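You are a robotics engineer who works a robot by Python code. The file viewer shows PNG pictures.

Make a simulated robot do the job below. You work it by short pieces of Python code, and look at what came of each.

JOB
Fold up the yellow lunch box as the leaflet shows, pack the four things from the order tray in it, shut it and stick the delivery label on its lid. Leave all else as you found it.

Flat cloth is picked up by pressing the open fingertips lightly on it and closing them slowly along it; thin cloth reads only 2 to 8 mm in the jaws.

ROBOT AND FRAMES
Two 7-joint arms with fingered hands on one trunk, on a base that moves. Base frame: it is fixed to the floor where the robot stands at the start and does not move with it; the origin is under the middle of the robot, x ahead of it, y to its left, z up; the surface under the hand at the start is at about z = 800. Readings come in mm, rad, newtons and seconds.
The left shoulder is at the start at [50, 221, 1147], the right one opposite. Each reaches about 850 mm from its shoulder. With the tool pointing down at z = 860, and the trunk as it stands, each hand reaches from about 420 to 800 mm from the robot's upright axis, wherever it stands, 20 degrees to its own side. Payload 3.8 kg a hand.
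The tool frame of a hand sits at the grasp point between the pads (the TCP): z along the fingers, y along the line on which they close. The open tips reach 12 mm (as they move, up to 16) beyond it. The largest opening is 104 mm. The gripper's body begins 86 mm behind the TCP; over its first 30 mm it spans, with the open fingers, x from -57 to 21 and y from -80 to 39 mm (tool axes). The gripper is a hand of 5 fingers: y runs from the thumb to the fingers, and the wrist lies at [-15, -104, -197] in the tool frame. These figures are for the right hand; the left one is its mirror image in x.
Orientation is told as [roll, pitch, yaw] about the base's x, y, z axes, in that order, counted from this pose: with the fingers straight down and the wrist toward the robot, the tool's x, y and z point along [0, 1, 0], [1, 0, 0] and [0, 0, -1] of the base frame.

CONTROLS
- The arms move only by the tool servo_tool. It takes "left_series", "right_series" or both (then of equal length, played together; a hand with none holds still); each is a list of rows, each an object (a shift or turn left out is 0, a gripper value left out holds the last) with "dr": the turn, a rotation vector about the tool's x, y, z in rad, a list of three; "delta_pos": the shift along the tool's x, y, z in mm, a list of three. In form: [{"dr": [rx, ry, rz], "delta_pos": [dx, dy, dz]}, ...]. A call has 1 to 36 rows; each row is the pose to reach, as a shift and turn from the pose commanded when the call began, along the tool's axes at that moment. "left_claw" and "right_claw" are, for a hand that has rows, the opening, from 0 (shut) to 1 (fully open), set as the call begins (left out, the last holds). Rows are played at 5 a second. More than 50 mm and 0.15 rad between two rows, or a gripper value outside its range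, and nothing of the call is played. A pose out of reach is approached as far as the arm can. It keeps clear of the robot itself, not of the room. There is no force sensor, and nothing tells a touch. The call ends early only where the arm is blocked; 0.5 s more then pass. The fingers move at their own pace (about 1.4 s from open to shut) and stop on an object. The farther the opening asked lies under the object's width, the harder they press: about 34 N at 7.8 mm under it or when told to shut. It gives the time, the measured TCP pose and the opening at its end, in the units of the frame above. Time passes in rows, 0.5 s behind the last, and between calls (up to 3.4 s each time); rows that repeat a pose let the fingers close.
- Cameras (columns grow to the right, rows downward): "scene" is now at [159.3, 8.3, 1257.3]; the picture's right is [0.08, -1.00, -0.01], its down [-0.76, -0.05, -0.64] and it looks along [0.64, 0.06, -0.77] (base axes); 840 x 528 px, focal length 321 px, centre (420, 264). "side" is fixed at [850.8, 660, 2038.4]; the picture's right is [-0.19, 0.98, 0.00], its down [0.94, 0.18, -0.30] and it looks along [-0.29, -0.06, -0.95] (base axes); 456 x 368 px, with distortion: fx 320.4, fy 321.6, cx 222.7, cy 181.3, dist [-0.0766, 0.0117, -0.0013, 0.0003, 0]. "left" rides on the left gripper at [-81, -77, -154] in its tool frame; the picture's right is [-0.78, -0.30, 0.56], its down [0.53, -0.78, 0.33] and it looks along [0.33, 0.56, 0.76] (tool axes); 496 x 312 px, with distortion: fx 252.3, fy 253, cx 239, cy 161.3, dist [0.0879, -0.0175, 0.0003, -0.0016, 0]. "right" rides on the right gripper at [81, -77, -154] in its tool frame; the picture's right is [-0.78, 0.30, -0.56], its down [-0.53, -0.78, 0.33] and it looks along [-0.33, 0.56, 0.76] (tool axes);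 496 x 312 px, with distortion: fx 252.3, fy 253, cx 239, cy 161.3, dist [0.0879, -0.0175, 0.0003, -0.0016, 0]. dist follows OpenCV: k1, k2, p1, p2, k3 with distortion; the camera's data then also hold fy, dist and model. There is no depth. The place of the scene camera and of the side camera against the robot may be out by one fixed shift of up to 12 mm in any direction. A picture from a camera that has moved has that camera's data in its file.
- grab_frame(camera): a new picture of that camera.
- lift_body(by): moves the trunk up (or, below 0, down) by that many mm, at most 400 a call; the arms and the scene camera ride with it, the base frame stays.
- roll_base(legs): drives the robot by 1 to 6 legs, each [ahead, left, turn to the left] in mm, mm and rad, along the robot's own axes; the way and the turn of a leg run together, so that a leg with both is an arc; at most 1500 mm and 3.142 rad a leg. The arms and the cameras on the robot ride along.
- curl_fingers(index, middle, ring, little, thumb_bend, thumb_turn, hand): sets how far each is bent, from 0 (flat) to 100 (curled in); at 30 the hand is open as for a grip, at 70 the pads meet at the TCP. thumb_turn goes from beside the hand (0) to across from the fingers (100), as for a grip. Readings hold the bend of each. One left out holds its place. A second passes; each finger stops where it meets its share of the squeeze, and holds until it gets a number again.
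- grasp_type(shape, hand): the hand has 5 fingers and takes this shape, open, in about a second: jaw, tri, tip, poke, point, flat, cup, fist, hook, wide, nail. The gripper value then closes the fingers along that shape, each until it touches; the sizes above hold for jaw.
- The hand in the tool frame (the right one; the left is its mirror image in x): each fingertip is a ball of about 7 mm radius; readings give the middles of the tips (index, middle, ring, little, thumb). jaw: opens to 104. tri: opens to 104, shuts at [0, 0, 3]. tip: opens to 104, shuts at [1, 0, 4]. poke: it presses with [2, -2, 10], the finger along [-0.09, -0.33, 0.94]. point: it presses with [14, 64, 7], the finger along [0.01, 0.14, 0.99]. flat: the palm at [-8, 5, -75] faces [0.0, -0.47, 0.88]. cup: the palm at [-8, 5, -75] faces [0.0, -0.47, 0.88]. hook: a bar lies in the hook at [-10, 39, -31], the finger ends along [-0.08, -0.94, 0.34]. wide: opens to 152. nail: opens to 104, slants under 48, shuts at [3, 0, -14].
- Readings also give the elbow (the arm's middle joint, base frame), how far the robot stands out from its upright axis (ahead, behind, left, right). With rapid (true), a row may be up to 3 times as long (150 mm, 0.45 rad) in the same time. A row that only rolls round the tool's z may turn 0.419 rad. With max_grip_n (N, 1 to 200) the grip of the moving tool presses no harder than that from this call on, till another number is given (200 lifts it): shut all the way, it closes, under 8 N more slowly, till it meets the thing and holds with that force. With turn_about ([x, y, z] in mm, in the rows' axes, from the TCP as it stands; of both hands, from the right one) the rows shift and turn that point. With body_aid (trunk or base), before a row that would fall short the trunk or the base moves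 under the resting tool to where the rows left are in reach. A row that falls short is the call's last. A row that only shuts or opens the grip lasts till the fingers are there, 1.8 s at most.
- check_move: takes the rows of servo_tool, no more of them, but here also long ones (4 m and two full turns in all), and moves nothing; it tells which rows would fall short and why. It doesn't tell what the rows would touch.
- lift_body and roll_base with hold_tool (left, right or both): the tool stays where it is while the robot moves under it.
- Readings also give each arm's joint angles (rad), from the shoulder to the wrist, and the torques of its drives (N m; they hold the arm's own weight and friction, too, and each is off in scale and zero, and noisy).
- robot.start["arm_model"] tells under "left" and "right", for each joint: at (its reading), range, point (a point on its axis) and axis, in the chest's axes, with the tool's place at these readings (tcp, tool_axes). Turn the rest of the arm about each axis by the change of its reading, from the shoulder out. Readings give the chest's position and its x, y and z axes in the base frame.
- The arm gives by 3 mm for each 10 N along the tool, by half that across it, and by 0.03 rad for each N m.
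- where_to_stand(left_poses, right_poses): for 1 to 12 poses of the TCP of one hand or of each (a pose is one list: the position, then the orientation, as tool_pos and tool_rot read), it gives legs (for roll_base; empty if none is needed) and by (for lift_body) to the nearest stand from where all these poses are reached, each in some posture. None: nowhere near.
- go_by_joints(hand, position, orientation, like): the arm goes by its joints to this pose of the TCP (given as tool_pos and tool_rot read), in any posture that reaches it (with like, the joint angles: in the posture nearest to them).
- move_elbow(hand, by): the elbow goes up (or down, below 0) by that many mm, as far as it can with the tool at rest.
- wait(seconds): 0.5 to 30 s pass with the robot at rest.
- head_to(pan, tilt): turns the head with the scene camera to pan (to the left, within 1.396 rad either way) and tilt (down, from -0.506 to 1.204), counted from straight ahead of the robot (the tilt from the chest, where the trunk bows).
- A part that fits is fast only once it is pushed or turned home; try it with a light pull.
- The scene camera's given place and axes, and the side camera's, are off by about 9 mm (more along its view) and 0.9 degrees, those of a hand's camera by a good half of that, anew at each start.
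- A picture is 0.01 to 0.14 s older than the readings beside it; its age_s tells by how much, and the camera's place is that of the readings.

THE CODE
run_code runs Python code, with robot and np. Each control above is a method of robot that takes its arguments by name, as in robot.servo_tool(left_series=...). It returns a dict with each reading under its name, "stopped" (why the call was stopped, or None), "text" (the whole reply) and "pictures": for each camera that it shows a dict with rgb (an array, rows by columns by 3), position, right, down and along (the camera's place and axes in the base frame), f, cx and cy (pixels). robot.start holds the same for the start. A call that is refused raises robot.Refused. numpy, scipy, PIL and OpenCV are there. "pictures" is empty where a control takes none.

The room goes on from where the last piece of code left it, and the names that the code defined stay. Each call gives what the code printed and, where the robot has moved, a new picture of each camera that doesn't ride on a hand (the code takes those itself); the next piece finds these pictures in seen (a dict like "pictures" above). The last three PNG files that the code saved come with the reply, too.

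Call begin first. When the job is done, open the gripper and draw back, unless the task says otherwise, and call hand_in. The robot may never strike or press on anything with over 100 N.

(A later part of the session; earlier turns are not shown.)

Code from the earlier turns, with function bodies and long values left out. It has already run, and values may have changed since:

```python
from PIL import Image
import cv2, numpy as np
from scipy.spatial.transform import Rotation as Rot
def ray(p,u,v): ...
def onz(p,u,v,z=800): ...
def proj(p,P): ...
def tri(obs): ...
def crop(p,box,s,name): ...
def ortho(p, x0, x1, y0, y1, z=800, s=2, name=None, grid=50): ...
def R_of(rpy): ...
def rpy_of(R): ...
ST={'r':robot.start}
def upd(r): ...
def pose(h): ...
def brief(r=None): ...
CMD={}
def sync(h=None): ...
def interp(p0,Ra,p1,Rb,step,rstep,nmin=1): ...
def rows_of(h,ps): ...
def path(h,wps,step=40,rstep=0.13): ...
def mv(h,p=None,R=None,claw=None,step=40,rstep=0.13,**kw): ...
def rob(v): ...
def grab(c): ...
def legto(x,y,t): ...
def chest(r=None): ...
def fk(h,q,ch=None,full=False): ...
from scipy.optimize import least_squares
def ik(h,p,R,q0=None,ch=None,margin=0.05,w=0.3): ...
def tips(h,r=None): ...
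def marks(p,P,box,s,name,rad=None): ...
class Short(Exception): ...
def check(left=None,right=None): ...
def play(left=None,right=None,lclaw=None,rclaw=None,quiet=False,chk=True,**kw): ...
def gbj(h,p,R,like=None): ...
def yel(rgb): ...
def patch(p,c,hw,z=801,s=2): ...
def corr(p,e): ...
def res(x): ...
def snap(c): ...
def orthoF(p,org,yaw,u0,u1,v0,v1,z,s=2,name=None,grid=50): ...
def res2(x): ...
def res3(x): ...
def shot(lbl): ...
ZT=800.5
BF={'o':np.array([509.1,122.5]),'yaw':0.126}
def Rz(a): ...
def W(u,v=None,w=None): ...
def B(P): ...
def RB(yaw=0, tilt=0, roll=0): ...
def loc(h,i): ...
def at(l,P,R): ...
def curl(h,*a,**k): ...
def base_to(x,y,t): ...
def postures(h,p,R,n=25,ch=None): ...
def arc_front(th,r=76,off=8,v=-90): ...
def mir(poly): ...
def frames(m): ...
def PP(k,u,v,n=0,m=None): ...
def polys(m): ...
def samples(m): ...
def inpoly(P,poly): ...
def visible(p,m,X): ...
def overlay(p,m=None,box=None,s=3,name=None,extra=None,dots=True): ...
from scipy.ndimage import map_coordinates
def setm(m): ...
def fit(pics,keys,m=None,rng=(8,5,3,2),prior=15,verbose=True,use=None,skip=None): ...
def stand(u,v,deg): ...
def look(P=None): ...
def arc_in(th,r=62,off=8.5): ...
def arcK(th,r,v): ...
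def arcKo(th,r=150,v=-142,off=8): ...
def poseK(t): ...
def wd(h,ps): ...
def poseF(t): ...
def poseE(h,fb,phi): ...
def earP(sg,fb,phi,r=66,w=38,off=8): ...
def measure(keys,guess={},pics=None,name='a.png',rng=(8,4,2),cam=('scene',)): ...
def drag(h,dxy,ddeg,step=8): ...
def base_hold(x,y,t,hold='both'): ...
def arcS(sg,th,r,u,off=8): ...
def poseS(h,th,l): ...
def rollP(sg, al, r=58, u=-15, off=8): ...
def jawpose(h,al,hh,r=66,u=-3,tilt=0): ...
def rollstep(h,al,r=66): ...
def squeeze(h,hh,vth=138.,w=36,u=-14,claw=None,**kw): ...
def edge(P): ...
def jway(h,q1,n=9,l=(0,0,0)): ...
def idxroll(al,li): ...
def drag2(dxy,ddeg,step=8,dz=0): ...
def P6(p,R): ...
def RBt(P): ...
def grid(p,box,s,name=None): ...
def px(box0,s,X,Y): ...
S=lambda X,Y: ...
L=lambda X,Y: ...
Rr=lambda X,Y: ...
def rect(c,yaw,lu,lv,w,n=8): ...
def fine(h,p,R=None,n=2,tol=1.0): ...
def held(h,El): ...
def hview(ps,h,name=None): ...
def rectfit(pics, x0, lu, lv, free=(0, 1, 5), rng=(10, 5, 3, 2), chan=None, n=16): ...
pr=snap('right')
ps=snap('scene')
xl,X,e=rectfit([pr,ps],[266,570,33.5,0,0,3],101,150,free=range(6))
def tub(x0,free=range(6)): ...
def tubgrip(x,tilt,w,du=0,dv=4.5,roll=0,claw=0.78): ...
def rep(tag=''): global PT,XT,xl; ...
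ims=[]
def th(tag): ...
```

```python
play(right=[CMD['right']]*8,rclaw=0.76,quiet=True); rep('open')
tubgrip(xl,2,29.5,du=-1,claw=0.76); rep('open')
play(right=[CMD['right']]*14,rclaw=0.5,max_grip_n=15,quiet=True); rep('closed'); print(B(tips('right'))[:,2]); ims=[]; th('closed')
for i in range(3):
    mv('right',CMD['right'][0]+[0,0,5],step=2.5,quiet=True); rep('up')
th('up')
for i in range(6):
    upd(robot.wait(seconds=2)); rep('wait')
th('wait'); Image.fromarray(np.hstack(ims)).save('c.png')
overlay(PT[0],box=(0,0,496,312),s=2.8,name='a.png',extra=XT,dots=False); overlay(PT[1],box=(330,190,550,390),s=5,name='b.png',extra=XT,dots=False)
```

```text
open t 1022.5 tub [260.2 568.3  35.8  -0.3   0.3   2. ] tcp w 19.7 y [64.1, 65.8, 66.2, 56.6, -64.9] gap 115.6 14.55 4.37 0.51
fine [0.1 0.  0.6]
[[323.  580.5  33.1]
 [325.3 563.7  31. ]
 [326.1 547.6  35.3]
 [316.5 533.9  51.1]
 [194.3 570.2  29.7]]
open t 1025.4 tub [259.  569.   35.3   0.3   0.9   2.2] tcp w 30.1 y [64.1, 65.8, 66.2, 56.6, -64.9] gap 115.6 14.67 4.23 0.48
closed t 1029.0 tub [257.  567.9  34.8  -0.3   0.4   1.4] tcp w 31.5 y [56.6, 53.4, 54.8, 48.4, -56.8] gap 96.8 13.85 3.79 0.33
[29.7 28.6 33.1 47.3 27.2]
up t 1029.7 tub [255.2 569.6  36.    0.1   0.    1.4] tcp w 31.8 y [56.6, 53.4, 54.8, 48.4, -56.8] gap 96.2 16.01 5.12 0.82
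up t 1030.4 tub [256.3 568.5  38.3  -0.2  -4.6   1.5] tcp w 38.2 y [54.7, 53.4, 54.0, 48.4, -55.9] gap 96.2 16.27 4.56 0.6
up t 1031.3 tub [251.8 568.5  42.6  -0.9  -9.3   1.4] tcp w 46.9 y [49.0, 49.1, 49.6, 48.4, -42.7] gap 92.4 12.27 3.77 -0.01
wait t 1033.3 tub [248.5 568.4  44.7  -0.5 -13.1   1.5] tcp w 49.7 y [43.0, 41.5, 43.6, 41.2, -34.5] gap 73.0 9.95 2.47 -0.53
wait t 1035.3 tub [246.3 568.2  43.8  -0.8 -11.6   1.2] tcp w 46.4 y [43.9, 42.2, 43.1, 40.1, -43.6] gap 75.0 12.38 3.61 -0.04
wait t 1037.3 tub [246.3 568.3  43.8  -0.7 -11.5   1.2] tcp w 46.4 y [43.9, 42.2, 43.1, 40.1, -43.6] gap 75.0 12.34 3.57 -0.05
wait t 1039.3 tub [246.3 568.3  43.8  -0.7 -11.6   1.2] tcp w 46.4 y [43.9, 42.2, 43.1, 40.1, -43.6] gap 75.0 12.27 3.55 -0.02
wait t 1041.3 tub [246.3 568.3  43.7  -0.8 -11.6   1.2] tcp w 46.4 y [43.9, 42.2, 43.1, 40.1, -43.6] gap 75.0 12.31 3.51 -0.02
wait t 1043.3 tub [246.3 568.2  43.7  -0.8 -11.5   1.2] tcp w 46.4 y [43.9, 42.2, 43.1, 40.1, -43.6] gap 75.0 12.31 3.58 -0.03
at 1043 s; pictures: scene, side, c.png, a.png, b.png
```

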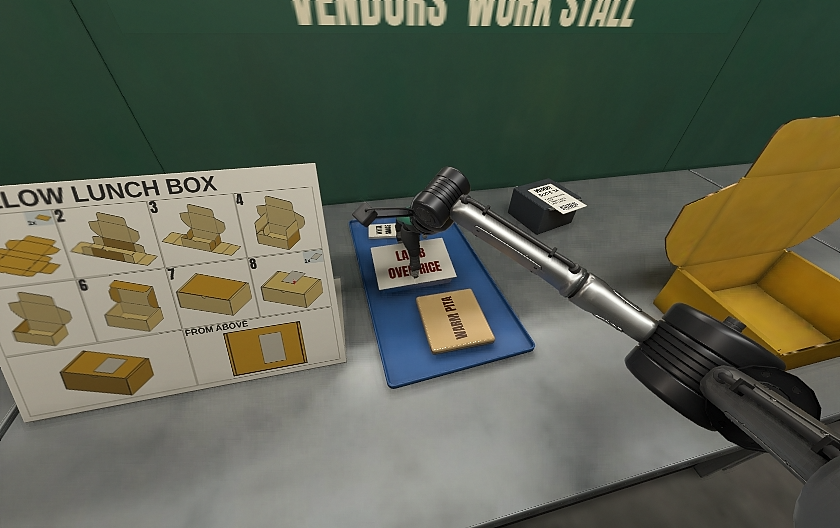

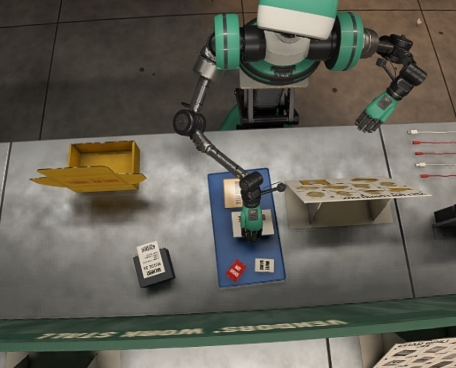

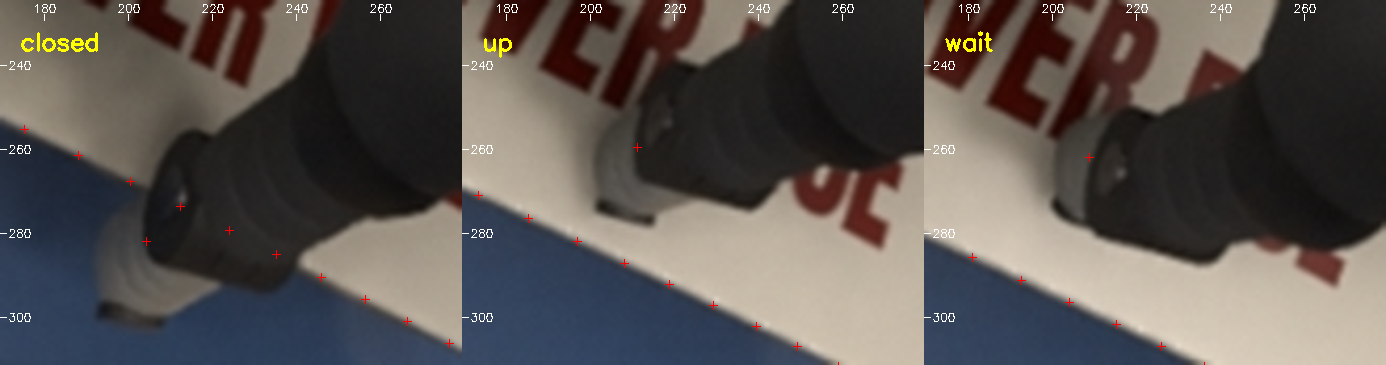

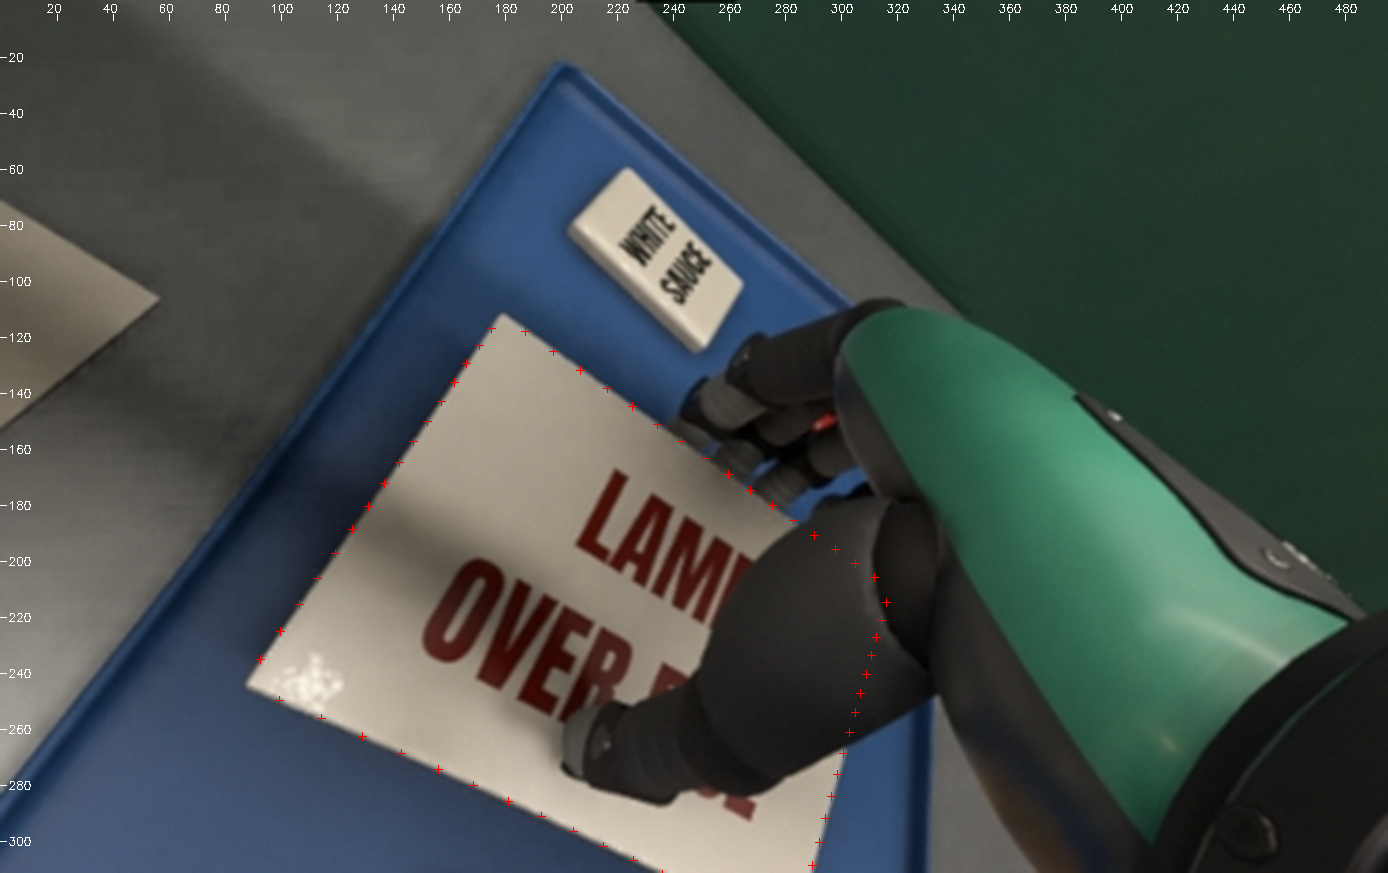

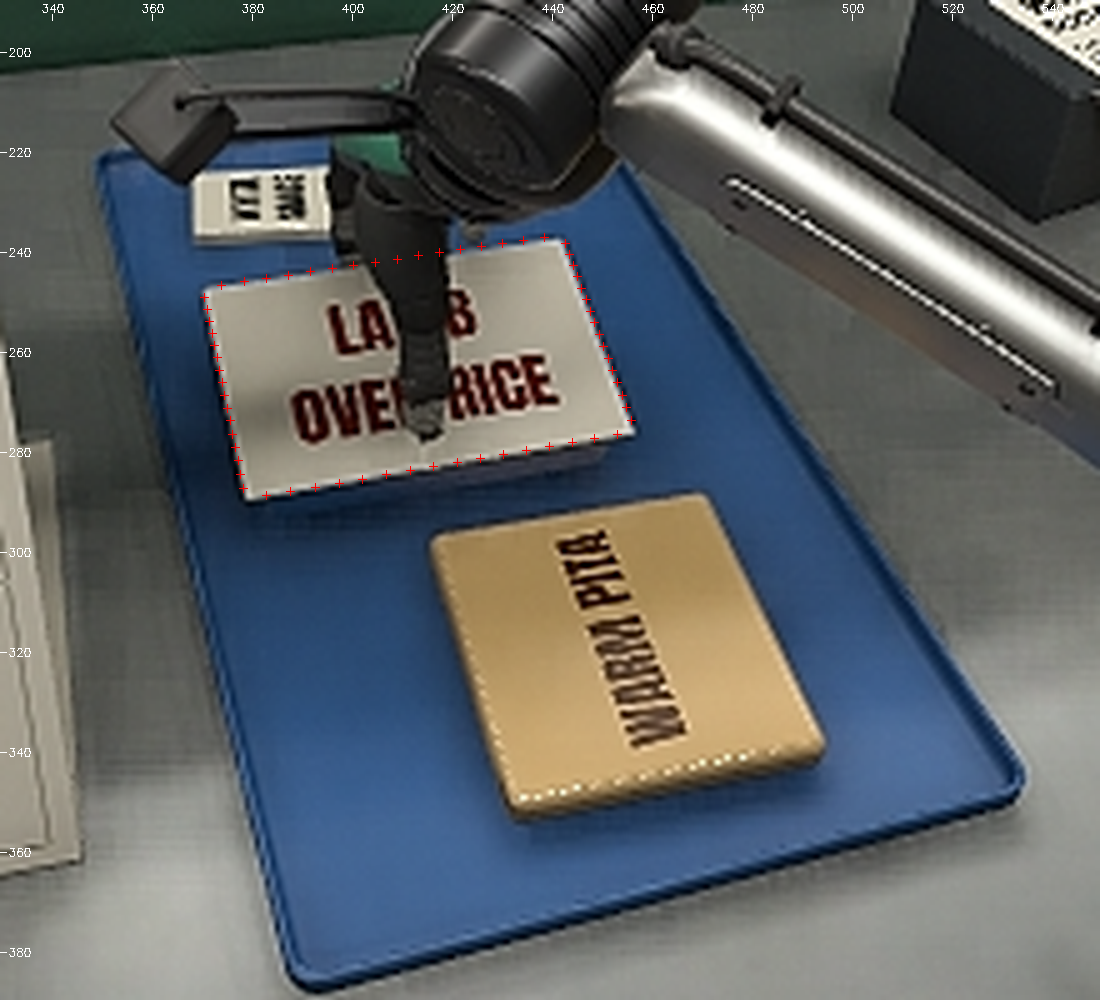

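```python
def setflat():
    T=B(tips('right')); lt=loc('right',4); y=np.degrees(ST['r']['right_tool_rot'][2]-BF['yaw'])
    P=at(lt,W(T[4][0]+9,T[4][1],T[4][2]+1),RB(y,-13)); play(right=path('right',[P],step=3,rstep=0.03),quiet=True); rep('flat?')
    p,R=CMD['right']; play(right=path('right',[(p+W(12,0,3)-W(0,0,0),R),(p+W(12,0,35)-W(0,0,0),R),(p+W(12,0,55)-W(0,0,0),RB(y))],step=6),quiet=True); rep('clear')
setflat()
ims=[]
def th2(tag):
    p=snap('right'); im=overlay(p,box=(170,205,280,312),s=3.1,extra=tips('right')[4:],dots=False); cv2.putText(im,tag+' %.0f %.0f'%tuple(loc('right',4)[1:]),(20,50),0,0.7,(255,255,0),2); ims.append(im)
for c in (0.72,0.66,0.60,0.54):
    play(right=[CMD['right']]*8,rclaw=c,quiet=True); th2('w%.2f'%c); print(ST['r']['right_bend'],ST['r']['right_finger_gap'])
for b in (26,32,38,44):
    curl('right',b,b,b,b,b,100); th2('c%d'%b)
Image.fromarray(np.vstack([np.hstack(ims[:4]),np.hstack(ims[4:8])])).save('a.png')
```

```text
flat? t 1045.5 tub [247.  567.2  34.2  -0.2   0.2   0.5] tcp w 37.8 y [45.7, 45.1, 45.7, 47.1, -45.3] gap 79.4 16.91 4.41 0.27
clear t 1048.5 tub [245.3 568.7  35.3  -0.2   1.    0.5] tcp w 93.6 y [45.7, 45.1, 45.7, 47.1, -45.3] gap 79.4 15.88 3.72 0.46
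[31.0, 29.0, 28.0, 29.0, 35.0, 97.0] 106.8
[32.0, 32.0, 31.0, 31.0, 34.0, 98.0] 97.5
[35.0, 35.0, 35.0, 35.0, 36.0, 98.0] 90.5
[39.0, 38.0, 39.0, 39.0, 40.0, 98.0] 81.5
right [28.0, 26.0, 26.0, 30.0, 25.0, 97.0] [[6.8, 60.9, 2.4], [-11.5, 66.6, 3.5], [-28.7, 65.1, -2.4], [-44.0, 58.3, -19.6], [-0.6, -63.2, -0.3]]
right [32.0, 32.0, 32.0, 32.0, 33.0, 97.0] [[6.1, 56.1, 4.2], [-10.6, 57.1, 4.3], [-26.8, 56.7, 0.6], [-42.8, 56.4, -20.1], [-0.3, -57.8, 1.7]]
right [31.0, 38.0, 38.0, 39.0, 39.0, 98.0] [[6.1, 56.1, 4.2], [-10.7, 49.1, 4.1], [-27.1, 48.6, 0.3], [-41.6, 48.8, -15.0], [-0.4, -50.0, 1.6]]
right [31.0, 44.0, 44.0, 44.0, 44.0, 99.0] [[6.1, 56.1, 4.2], [-11.5, 41.5, 3.8], [-27.0, 40.7, -0.4], [-42.5, 42.7, -12.3], [-0.1, -42.6, 2.2]]
at 1065 s; pictures: scene, side, a.png
```

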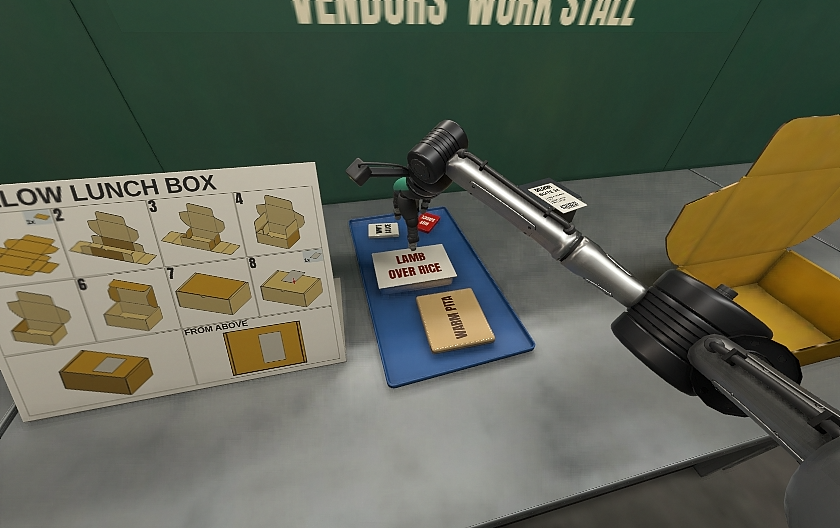

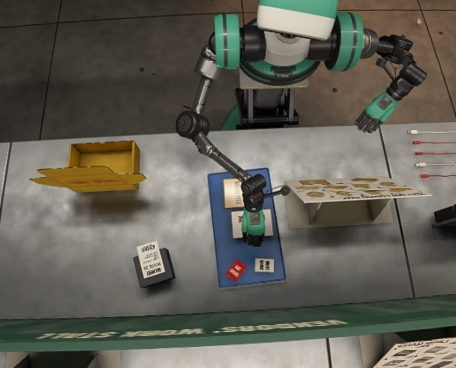

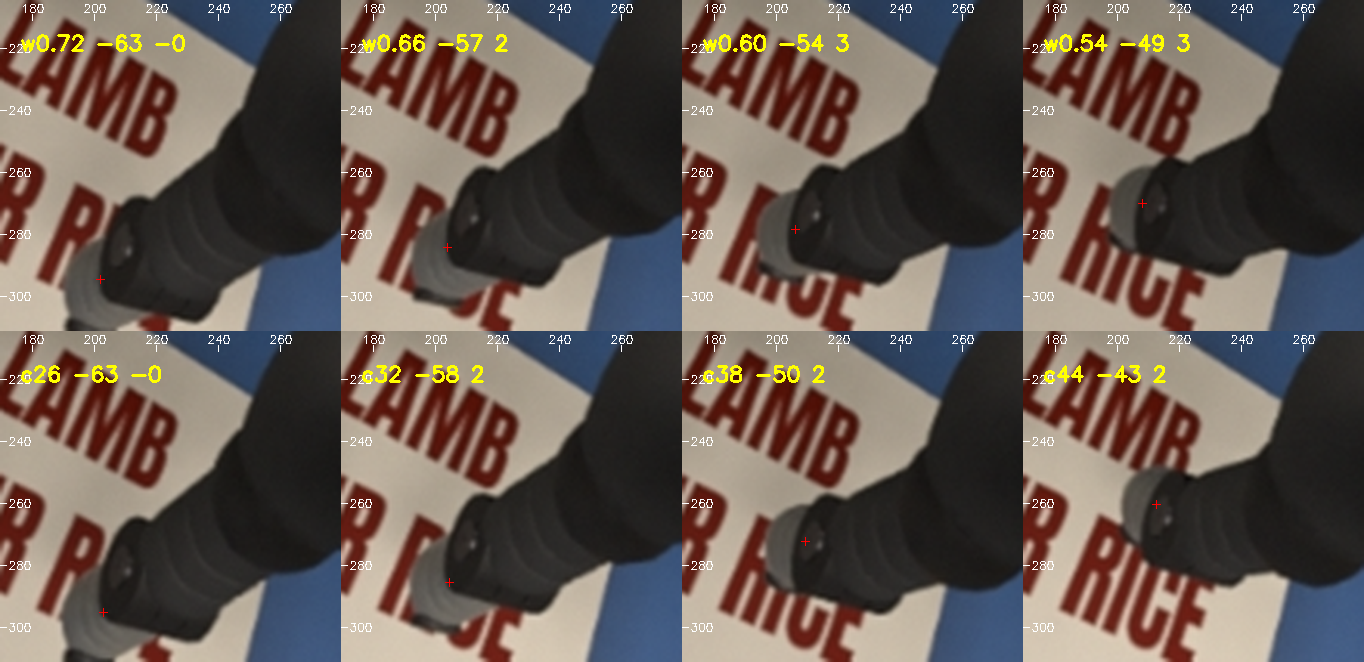

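```python
curl('right',20,20,20,20,20,100); curl('right',27,27,27,27,24,100)
a=np.radians(xl[5]); G=xl[:2]+[0,4.5]
mv('right',W(*G,50),RB(xl[5]),step=12,quiet=True); fine('right',W(*G,50)); mv('right',CMD['right'][0]-[0,0,23],step=5,quiet=True); rep('down'); print(B(tips('right')))
mv('right',CMD['right'][0]+W(24,0,0)-W(0,0,0),step=4,quiet=True); xl[0]+=18; rep('pushed'); print(B(tips('right')))
overlay(PT[0],box=(0,0,496,312),s=2.8,name='a.png',extra=XT,dots=False); overlay(PT[1],box=(330,190,550,390),s=5,name='b.png',extra=XT,dots=False)
```

```text
right [31.0, 20.0, 20.0, 22.0, 20.0, 96.0] [[5.5, 55.6, 3.7], [-10.6, 75.9, -0.5], [-28.5, 73.4, -4.3], [-46.2, 61.8, -22.1], [1.2, -68.2, -1.9]]
right [31.0, 27.0, 27.0, 28.0, 26.0, 97.0] [[6.1, 56.9, 2.7], [-10.9, 63.6, 3.1], [-28.2, 64.3, -0.8], [-44.4, 58.7, -19.8], [1.4, -65.3, 0.0]]
fine [ 1.2 -0.8 -0.2]
down t 1073.2 tub [246.1 567.9  35.1  -0.3   0.6   0.6] tcp w 27.2 y [62.7, 63.6, 64.3, 58.7, -65.4] gap 111.2 12.73 3.52 -0.01
[[308.6 577.   25.3]
 [309.6 560.2  24.4]
 [310.3 542.9  28.4]
 [304.7 526.7  47.4]
 [180.5 571.4  27. ]]
pushed t 1074.9 tub [266.9 566.1  34.8  -0.1   0.1  -0.6] tcp w 26.8 y [59.8, 63.6, 64.3, 58.7, -59.8] gap 104.8 15.69 4.55 0.61
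[[329.8 578.9  24.3]
 [333.7 562.1  23.7]
 [334.5 544.8  27.7]
 [329.  528.6  46.7]
 [210.2 572.8  26.4]]
at 1075 s; pictures: scene, side, a.png, b.png
```

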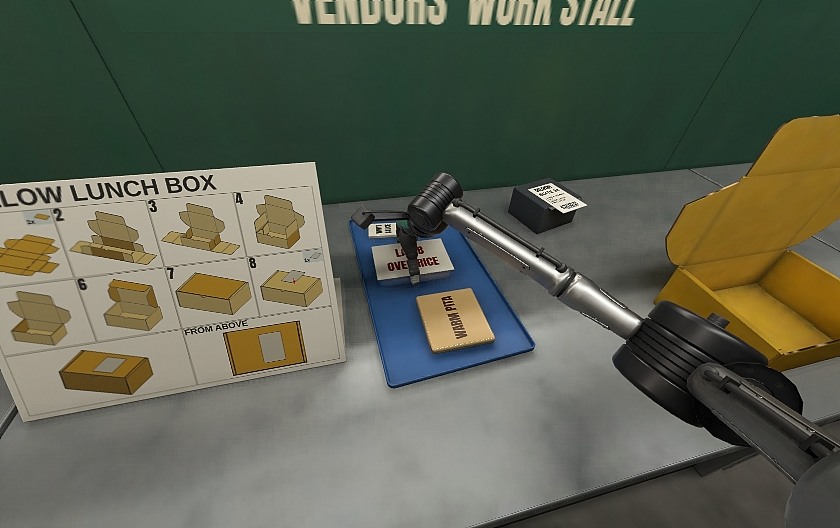

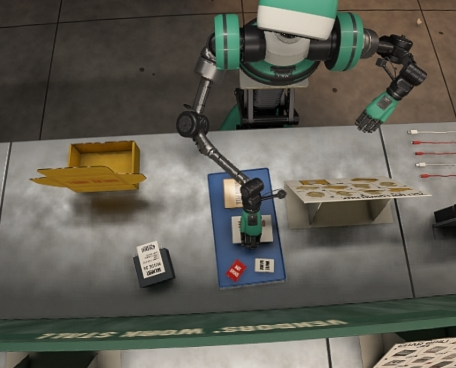

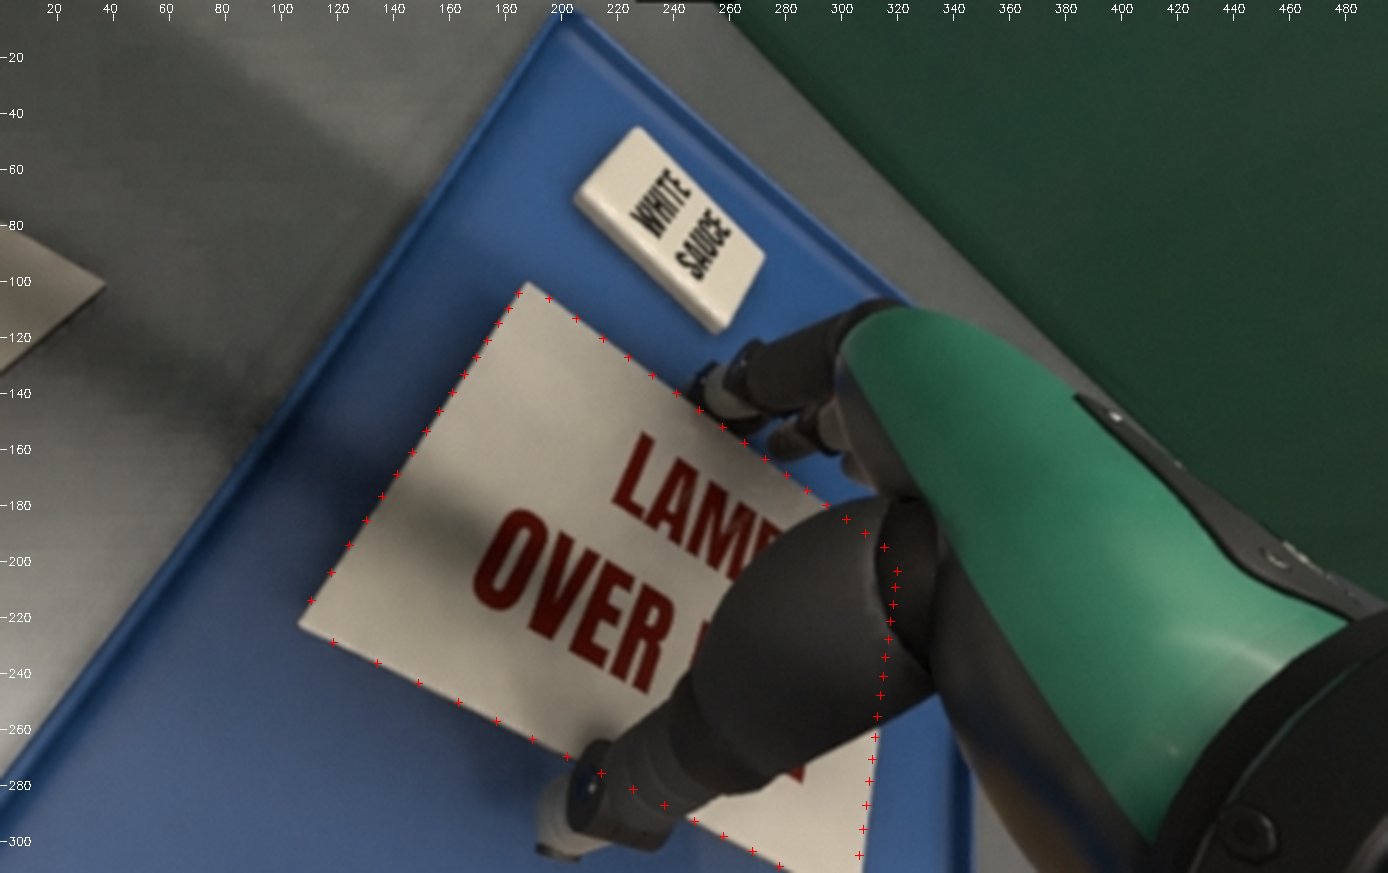

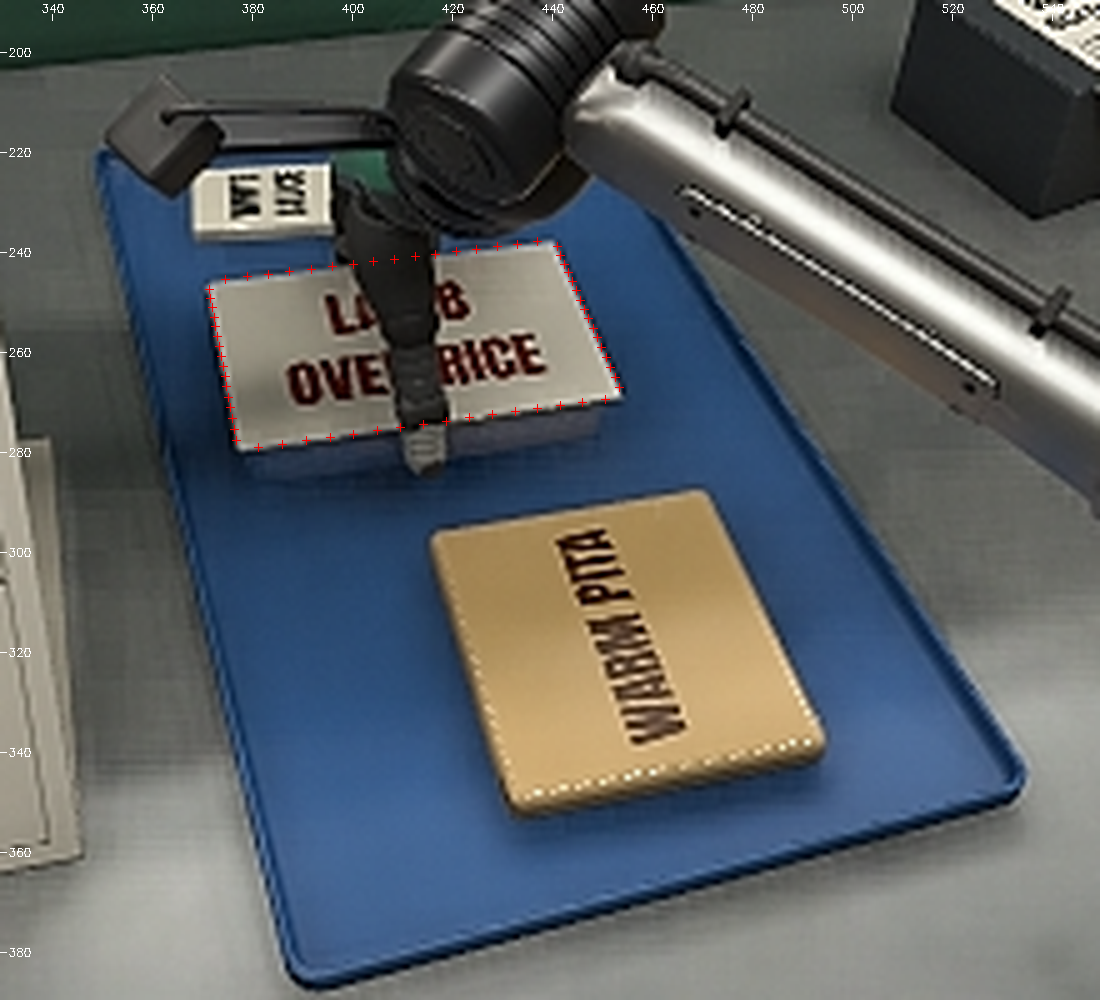

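```python
play(right=[CMD['right']]*8,rclaw=0.74,max_grip_n=12,quiet=True); rep('open')
tubgrip(xl,0,20.5,du=-4,claw=0.74); rep('open')
curl('right',thumb_bend=50); rep('thumb'); ims=[]; th('closed'); print(B(tips('right'))[:,2])
for i in range(3):
    mv('right',CMD['right'][0]+[0,0,5],step=2.5,quiet=True); rep('up')
th('up')
for i in range(4):
    upd(robot.wait(seconds=3)); rep('wait')
th('wait'); Image.fromarray(np.hstack(ims)).save('c.png')
overlay(PT[0],box=(0,0,496,312),s=2.8,name='a.png',extra=XT,dots=False); overlay(PT[1],box=(330,190,550,390),s=5,name='b.png',extra=XT,dots=False)
```

```text
open t 1077.4 tub [267.7 566.4  35.1  -0.3   0.3  -1.1] tcp w 26.8 y [62.2, 64.0, 63.8, 62.3, -62.9] gap 112.8 15.67 4.32 0.47
fine [-0.1  0.3  0.1]
[[325.6 576.2  20.4]
 [327.5 559.   18.8]
 [326.1 543.3  22.4]
 [325.1 526.7  42.6]
 [200.8 572.3  20.2]]
open t 1080.4 tub [266.7 566.3  35.1  -0.    0.6  -0.8] tcp w 20.6 y [61.8, 64.0, 62.9, 62.3, -62.9] gap 112.8 12.68 4.07 -0.11
right [28.0, 28.0, 27.0, 25.0, 43.0, 96.0] [[5.5, 63.9, -0.8], [-11.1, 64.0, 2.2], [-26.6, 63.4, -2.0], [-43.5, 62.3, -21.6], [5.1, -46.6, 3.4]]
thumb t 1082.9 tub [267.2 568.3  36.   -0.1   0.6  -1.6] tcp w 20.4 y [63.9, 64.0, 63.4, 62.3, -46.6] gap 96.8 14.77 3.88 0.43
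[21.4 18.4 22.6 42.3 16.9]
up t 1083.6 tub [267.5 567.6  38.2   1.6   1.3  -1.4] tcp w 25.8 y [63.4, 64.0, 63.4, 62.3, -46.6] gap 96.4 17.44 4.95 0.68
up t 1084.3 tub [269.5 568.6  42.5   4.8   1.2  -1.4] tcp w 30.7 y [63.4, 64.0, 63.4, 62.3, -46.6] gap 96.4 17.06 5.09 0.84
up t 1084.9 tub [269.  566.4  46.6   8.5   1.1  -1.4] tcp w 35.7 y [63.4, 64.0, 63.4, 62.3, -46.6] gap 96.4 17.33 5.19 0.72
wait t 1087.9 tub [269.  566.5  46.6   8.6   1.2  -1.4] tcp w 35.6 y [63.4, 64.0, 63.4, 62.3, -46.6] gap 96.4 17.22 5.12 0.75
wait t 1090.9 tub [269.  566.5  46.5   8.5   1.1  -1.4] tcp w 35.6 y [63.4, 64.0, 63.4, 62.3, -46.6] gap 96.4 17.18 5.07 0.74
wait t 1093.9 tub [269.  566.5  46.5   8.5   1.1  -1.4] tcp w 35.6 y [63.4, 64.0, 63.4, 62.3, -46.6] gap 96.4 17.22 5.12 0.76
wait t 1096.9 tub [269.  566.5  46.5   8.6   1.2  -1.4] tcp w 35.6 y [63.4, 64.0, 63.4, 62.3, -46.6] gap 96.4 17.25 5.17 0.74
at 1097 s; pictures: scene, side, c.png, a.png, b.png
```

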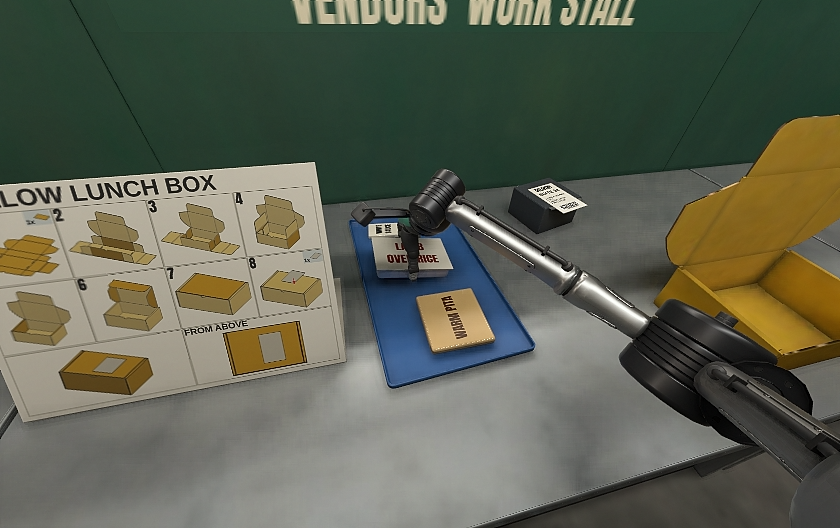

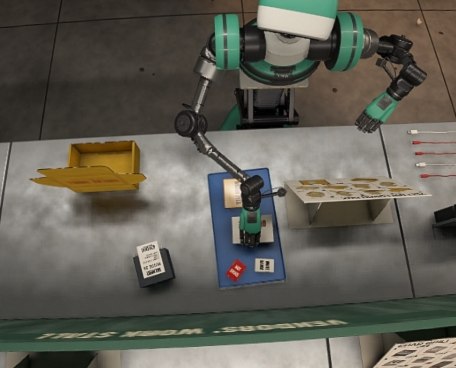

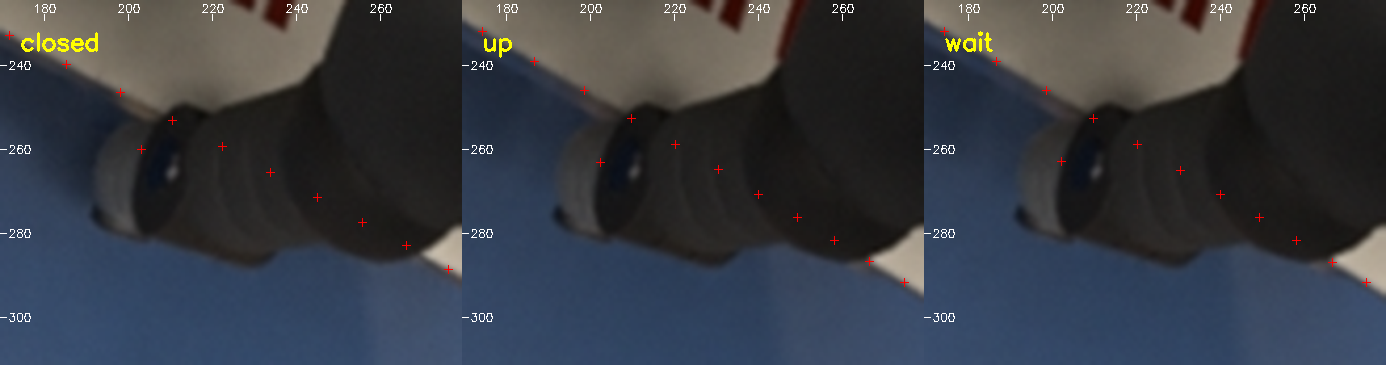

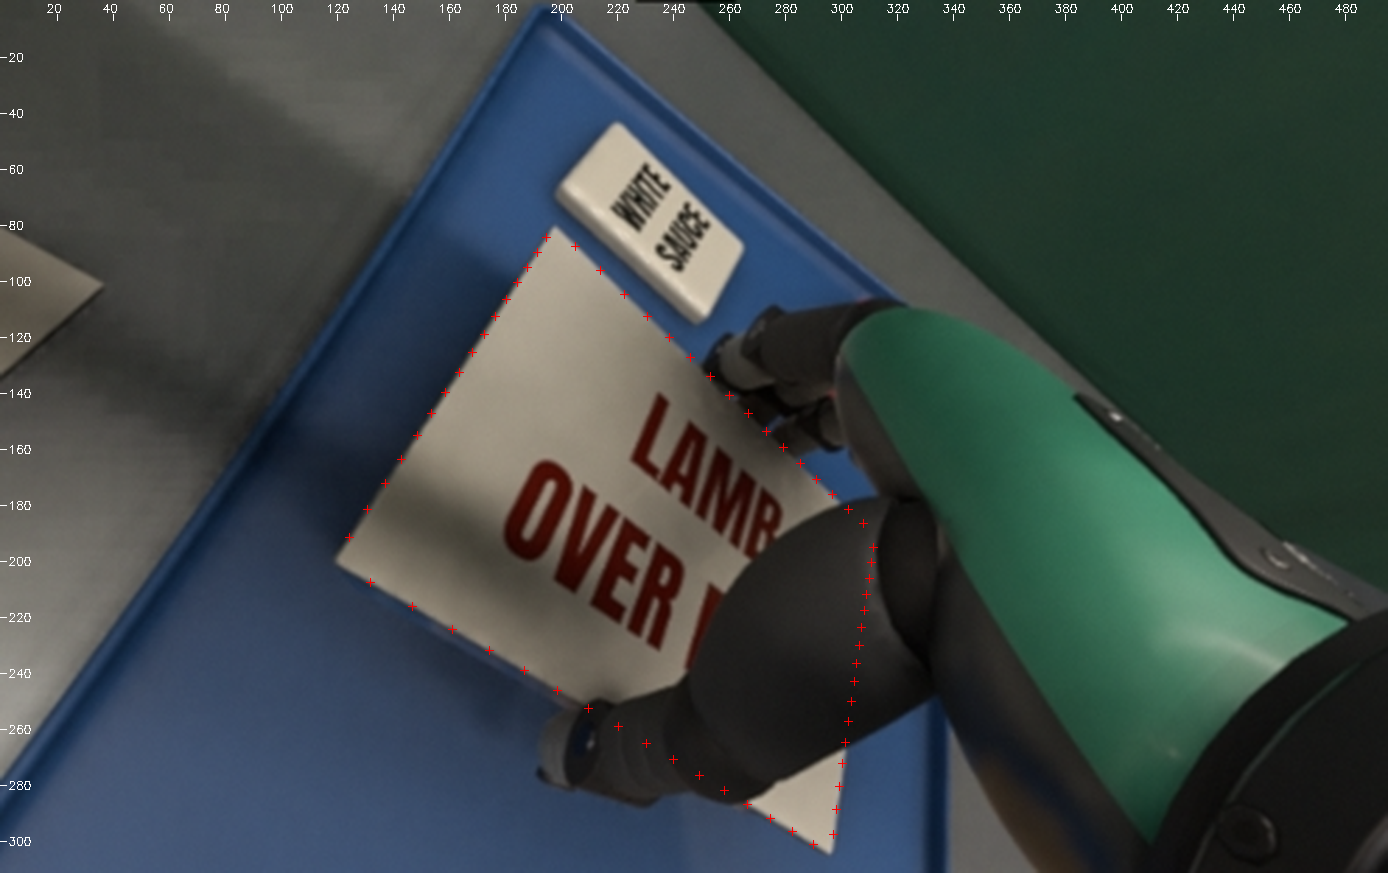

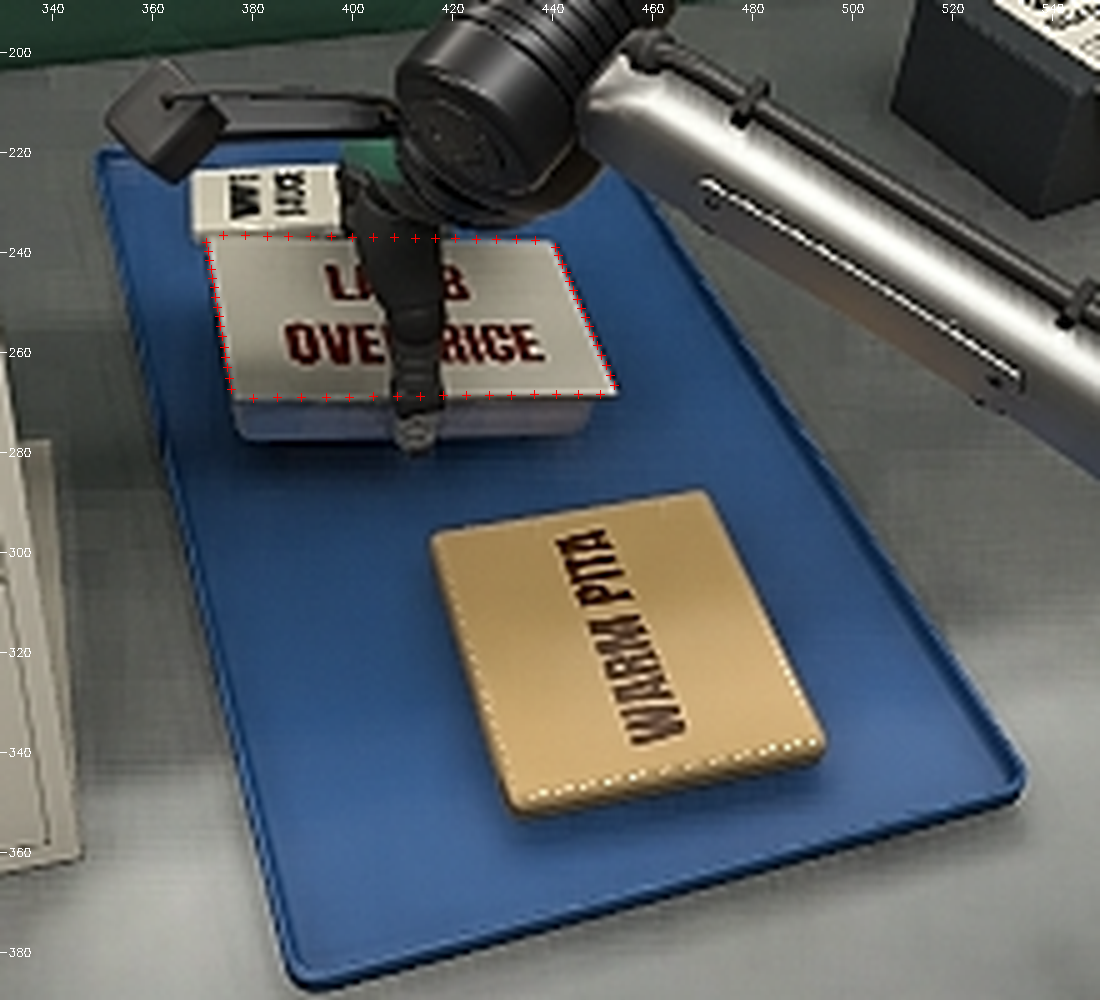

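```python
mv('right',CMD['right'][0]-[0,0,14],step=2.5,quiet=True); xl[2:4]=35.5,0; rep('down')
curl('right',middle=33,ring=33); rep('mr'); print(B(tips('right'))[:,2])
for i in range(4):
    mv('right',CMD['right'][0]+[0,0,4],step=2,quiet=True); xl[2]+=3; rep('up')
for i in range(3):
    upd(robot.wait(seconds=3)); rep('wait')
overlay(PT[0],box=(0,0,496,312),s=2.8,name='a.png',extra=XT,dots=False); overlay(PT[1],box=(330,190,550,390),s=5,name='b.png',extra=XT,dots=False)
```

```text
down t 1098.5 tub [270.4 566.6  35.2  -0.5   0.1  -1.6] tcp w 22.8 y [63.9, 64.0, 63.4, 62.3, -46.6] gap 96.7 14.56 4.65 0.45
right [29.0, 31.0, 30.0, 25.0, 47.0, 95.0] [[5.1, 63.9, -1.0], [-10.5, 57.0, 3.1], [-28.4, 58.9, -1.3], [-43.5, 62.3, -21.6], [5.7, -47.9, 3.7]]
mr t 1100.1 tub [268.9 567.5  35.4  -0.7   0.1  -3. ] tcp w 22.6 y [63.9, 57.0, 58.9, 62.3, -47.9] gap 97.0 14.74 4.0 0.23
[23.9 19.7 24.2 44.5 18.7]
up t 1100.9 tub [269.2 568.8  37.3  -2.2   0.1  -4. ] tcp w 24.6 y [62.4, 57.5, 58.9, 62.3, -48.0] gap 96.9 17.66 5.04 0.72
up t 1101.5 tub [269.3 567.9  40.4  -1.3   1.2  -3.7] tcp w 27.8 y [62.4, 57.5, 58.9, 62.3, -49.1] gap 96.9 17.56 5.18 0.69
up t 1102.4 tub [268.2 567.3  46.1  -2.    0.7  -4. ] tcp w 32.1 y [62.4, 57.5, 58.9, 62.3, -49.1] gap 96.9 17.84 4.98 0.84
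up t 1103.3 tub [268.  568.1  48.7  -2.    0.6  -4. ] tcp w 34.3 y [62.4, 57.5, 58.9, 62.3, -49.1] gap 96.9 17.62 4.73 0.79
wait t 1106.3 tub [267.7 568.3  49.2  -1.5   1.   -3.9] tcp w 34.3 y [62.4, 57.5, 58.9, 62.3, -49.1] gap 96.9 17.38 5.17 0.76
wait t 1109.3 tub [267.7 568.3  49.1  -1.4   1.   -3.9] tcp w 34.3 y [62.4, 57.5, 58.9, 62.3, -49.1] gap 96.9 17.39 5.14 0.75
wait t 1112.3 tub [267.7 568.3  49.2  -1.4   1.1  -3.9] tcp w 34.3 y [62.4, 57.5, 58.9, 62.3, -49.1] gap 96.9 17.41 5.17 0.75
at 1112 s; pictures: scene, side, a.png, b.png
```

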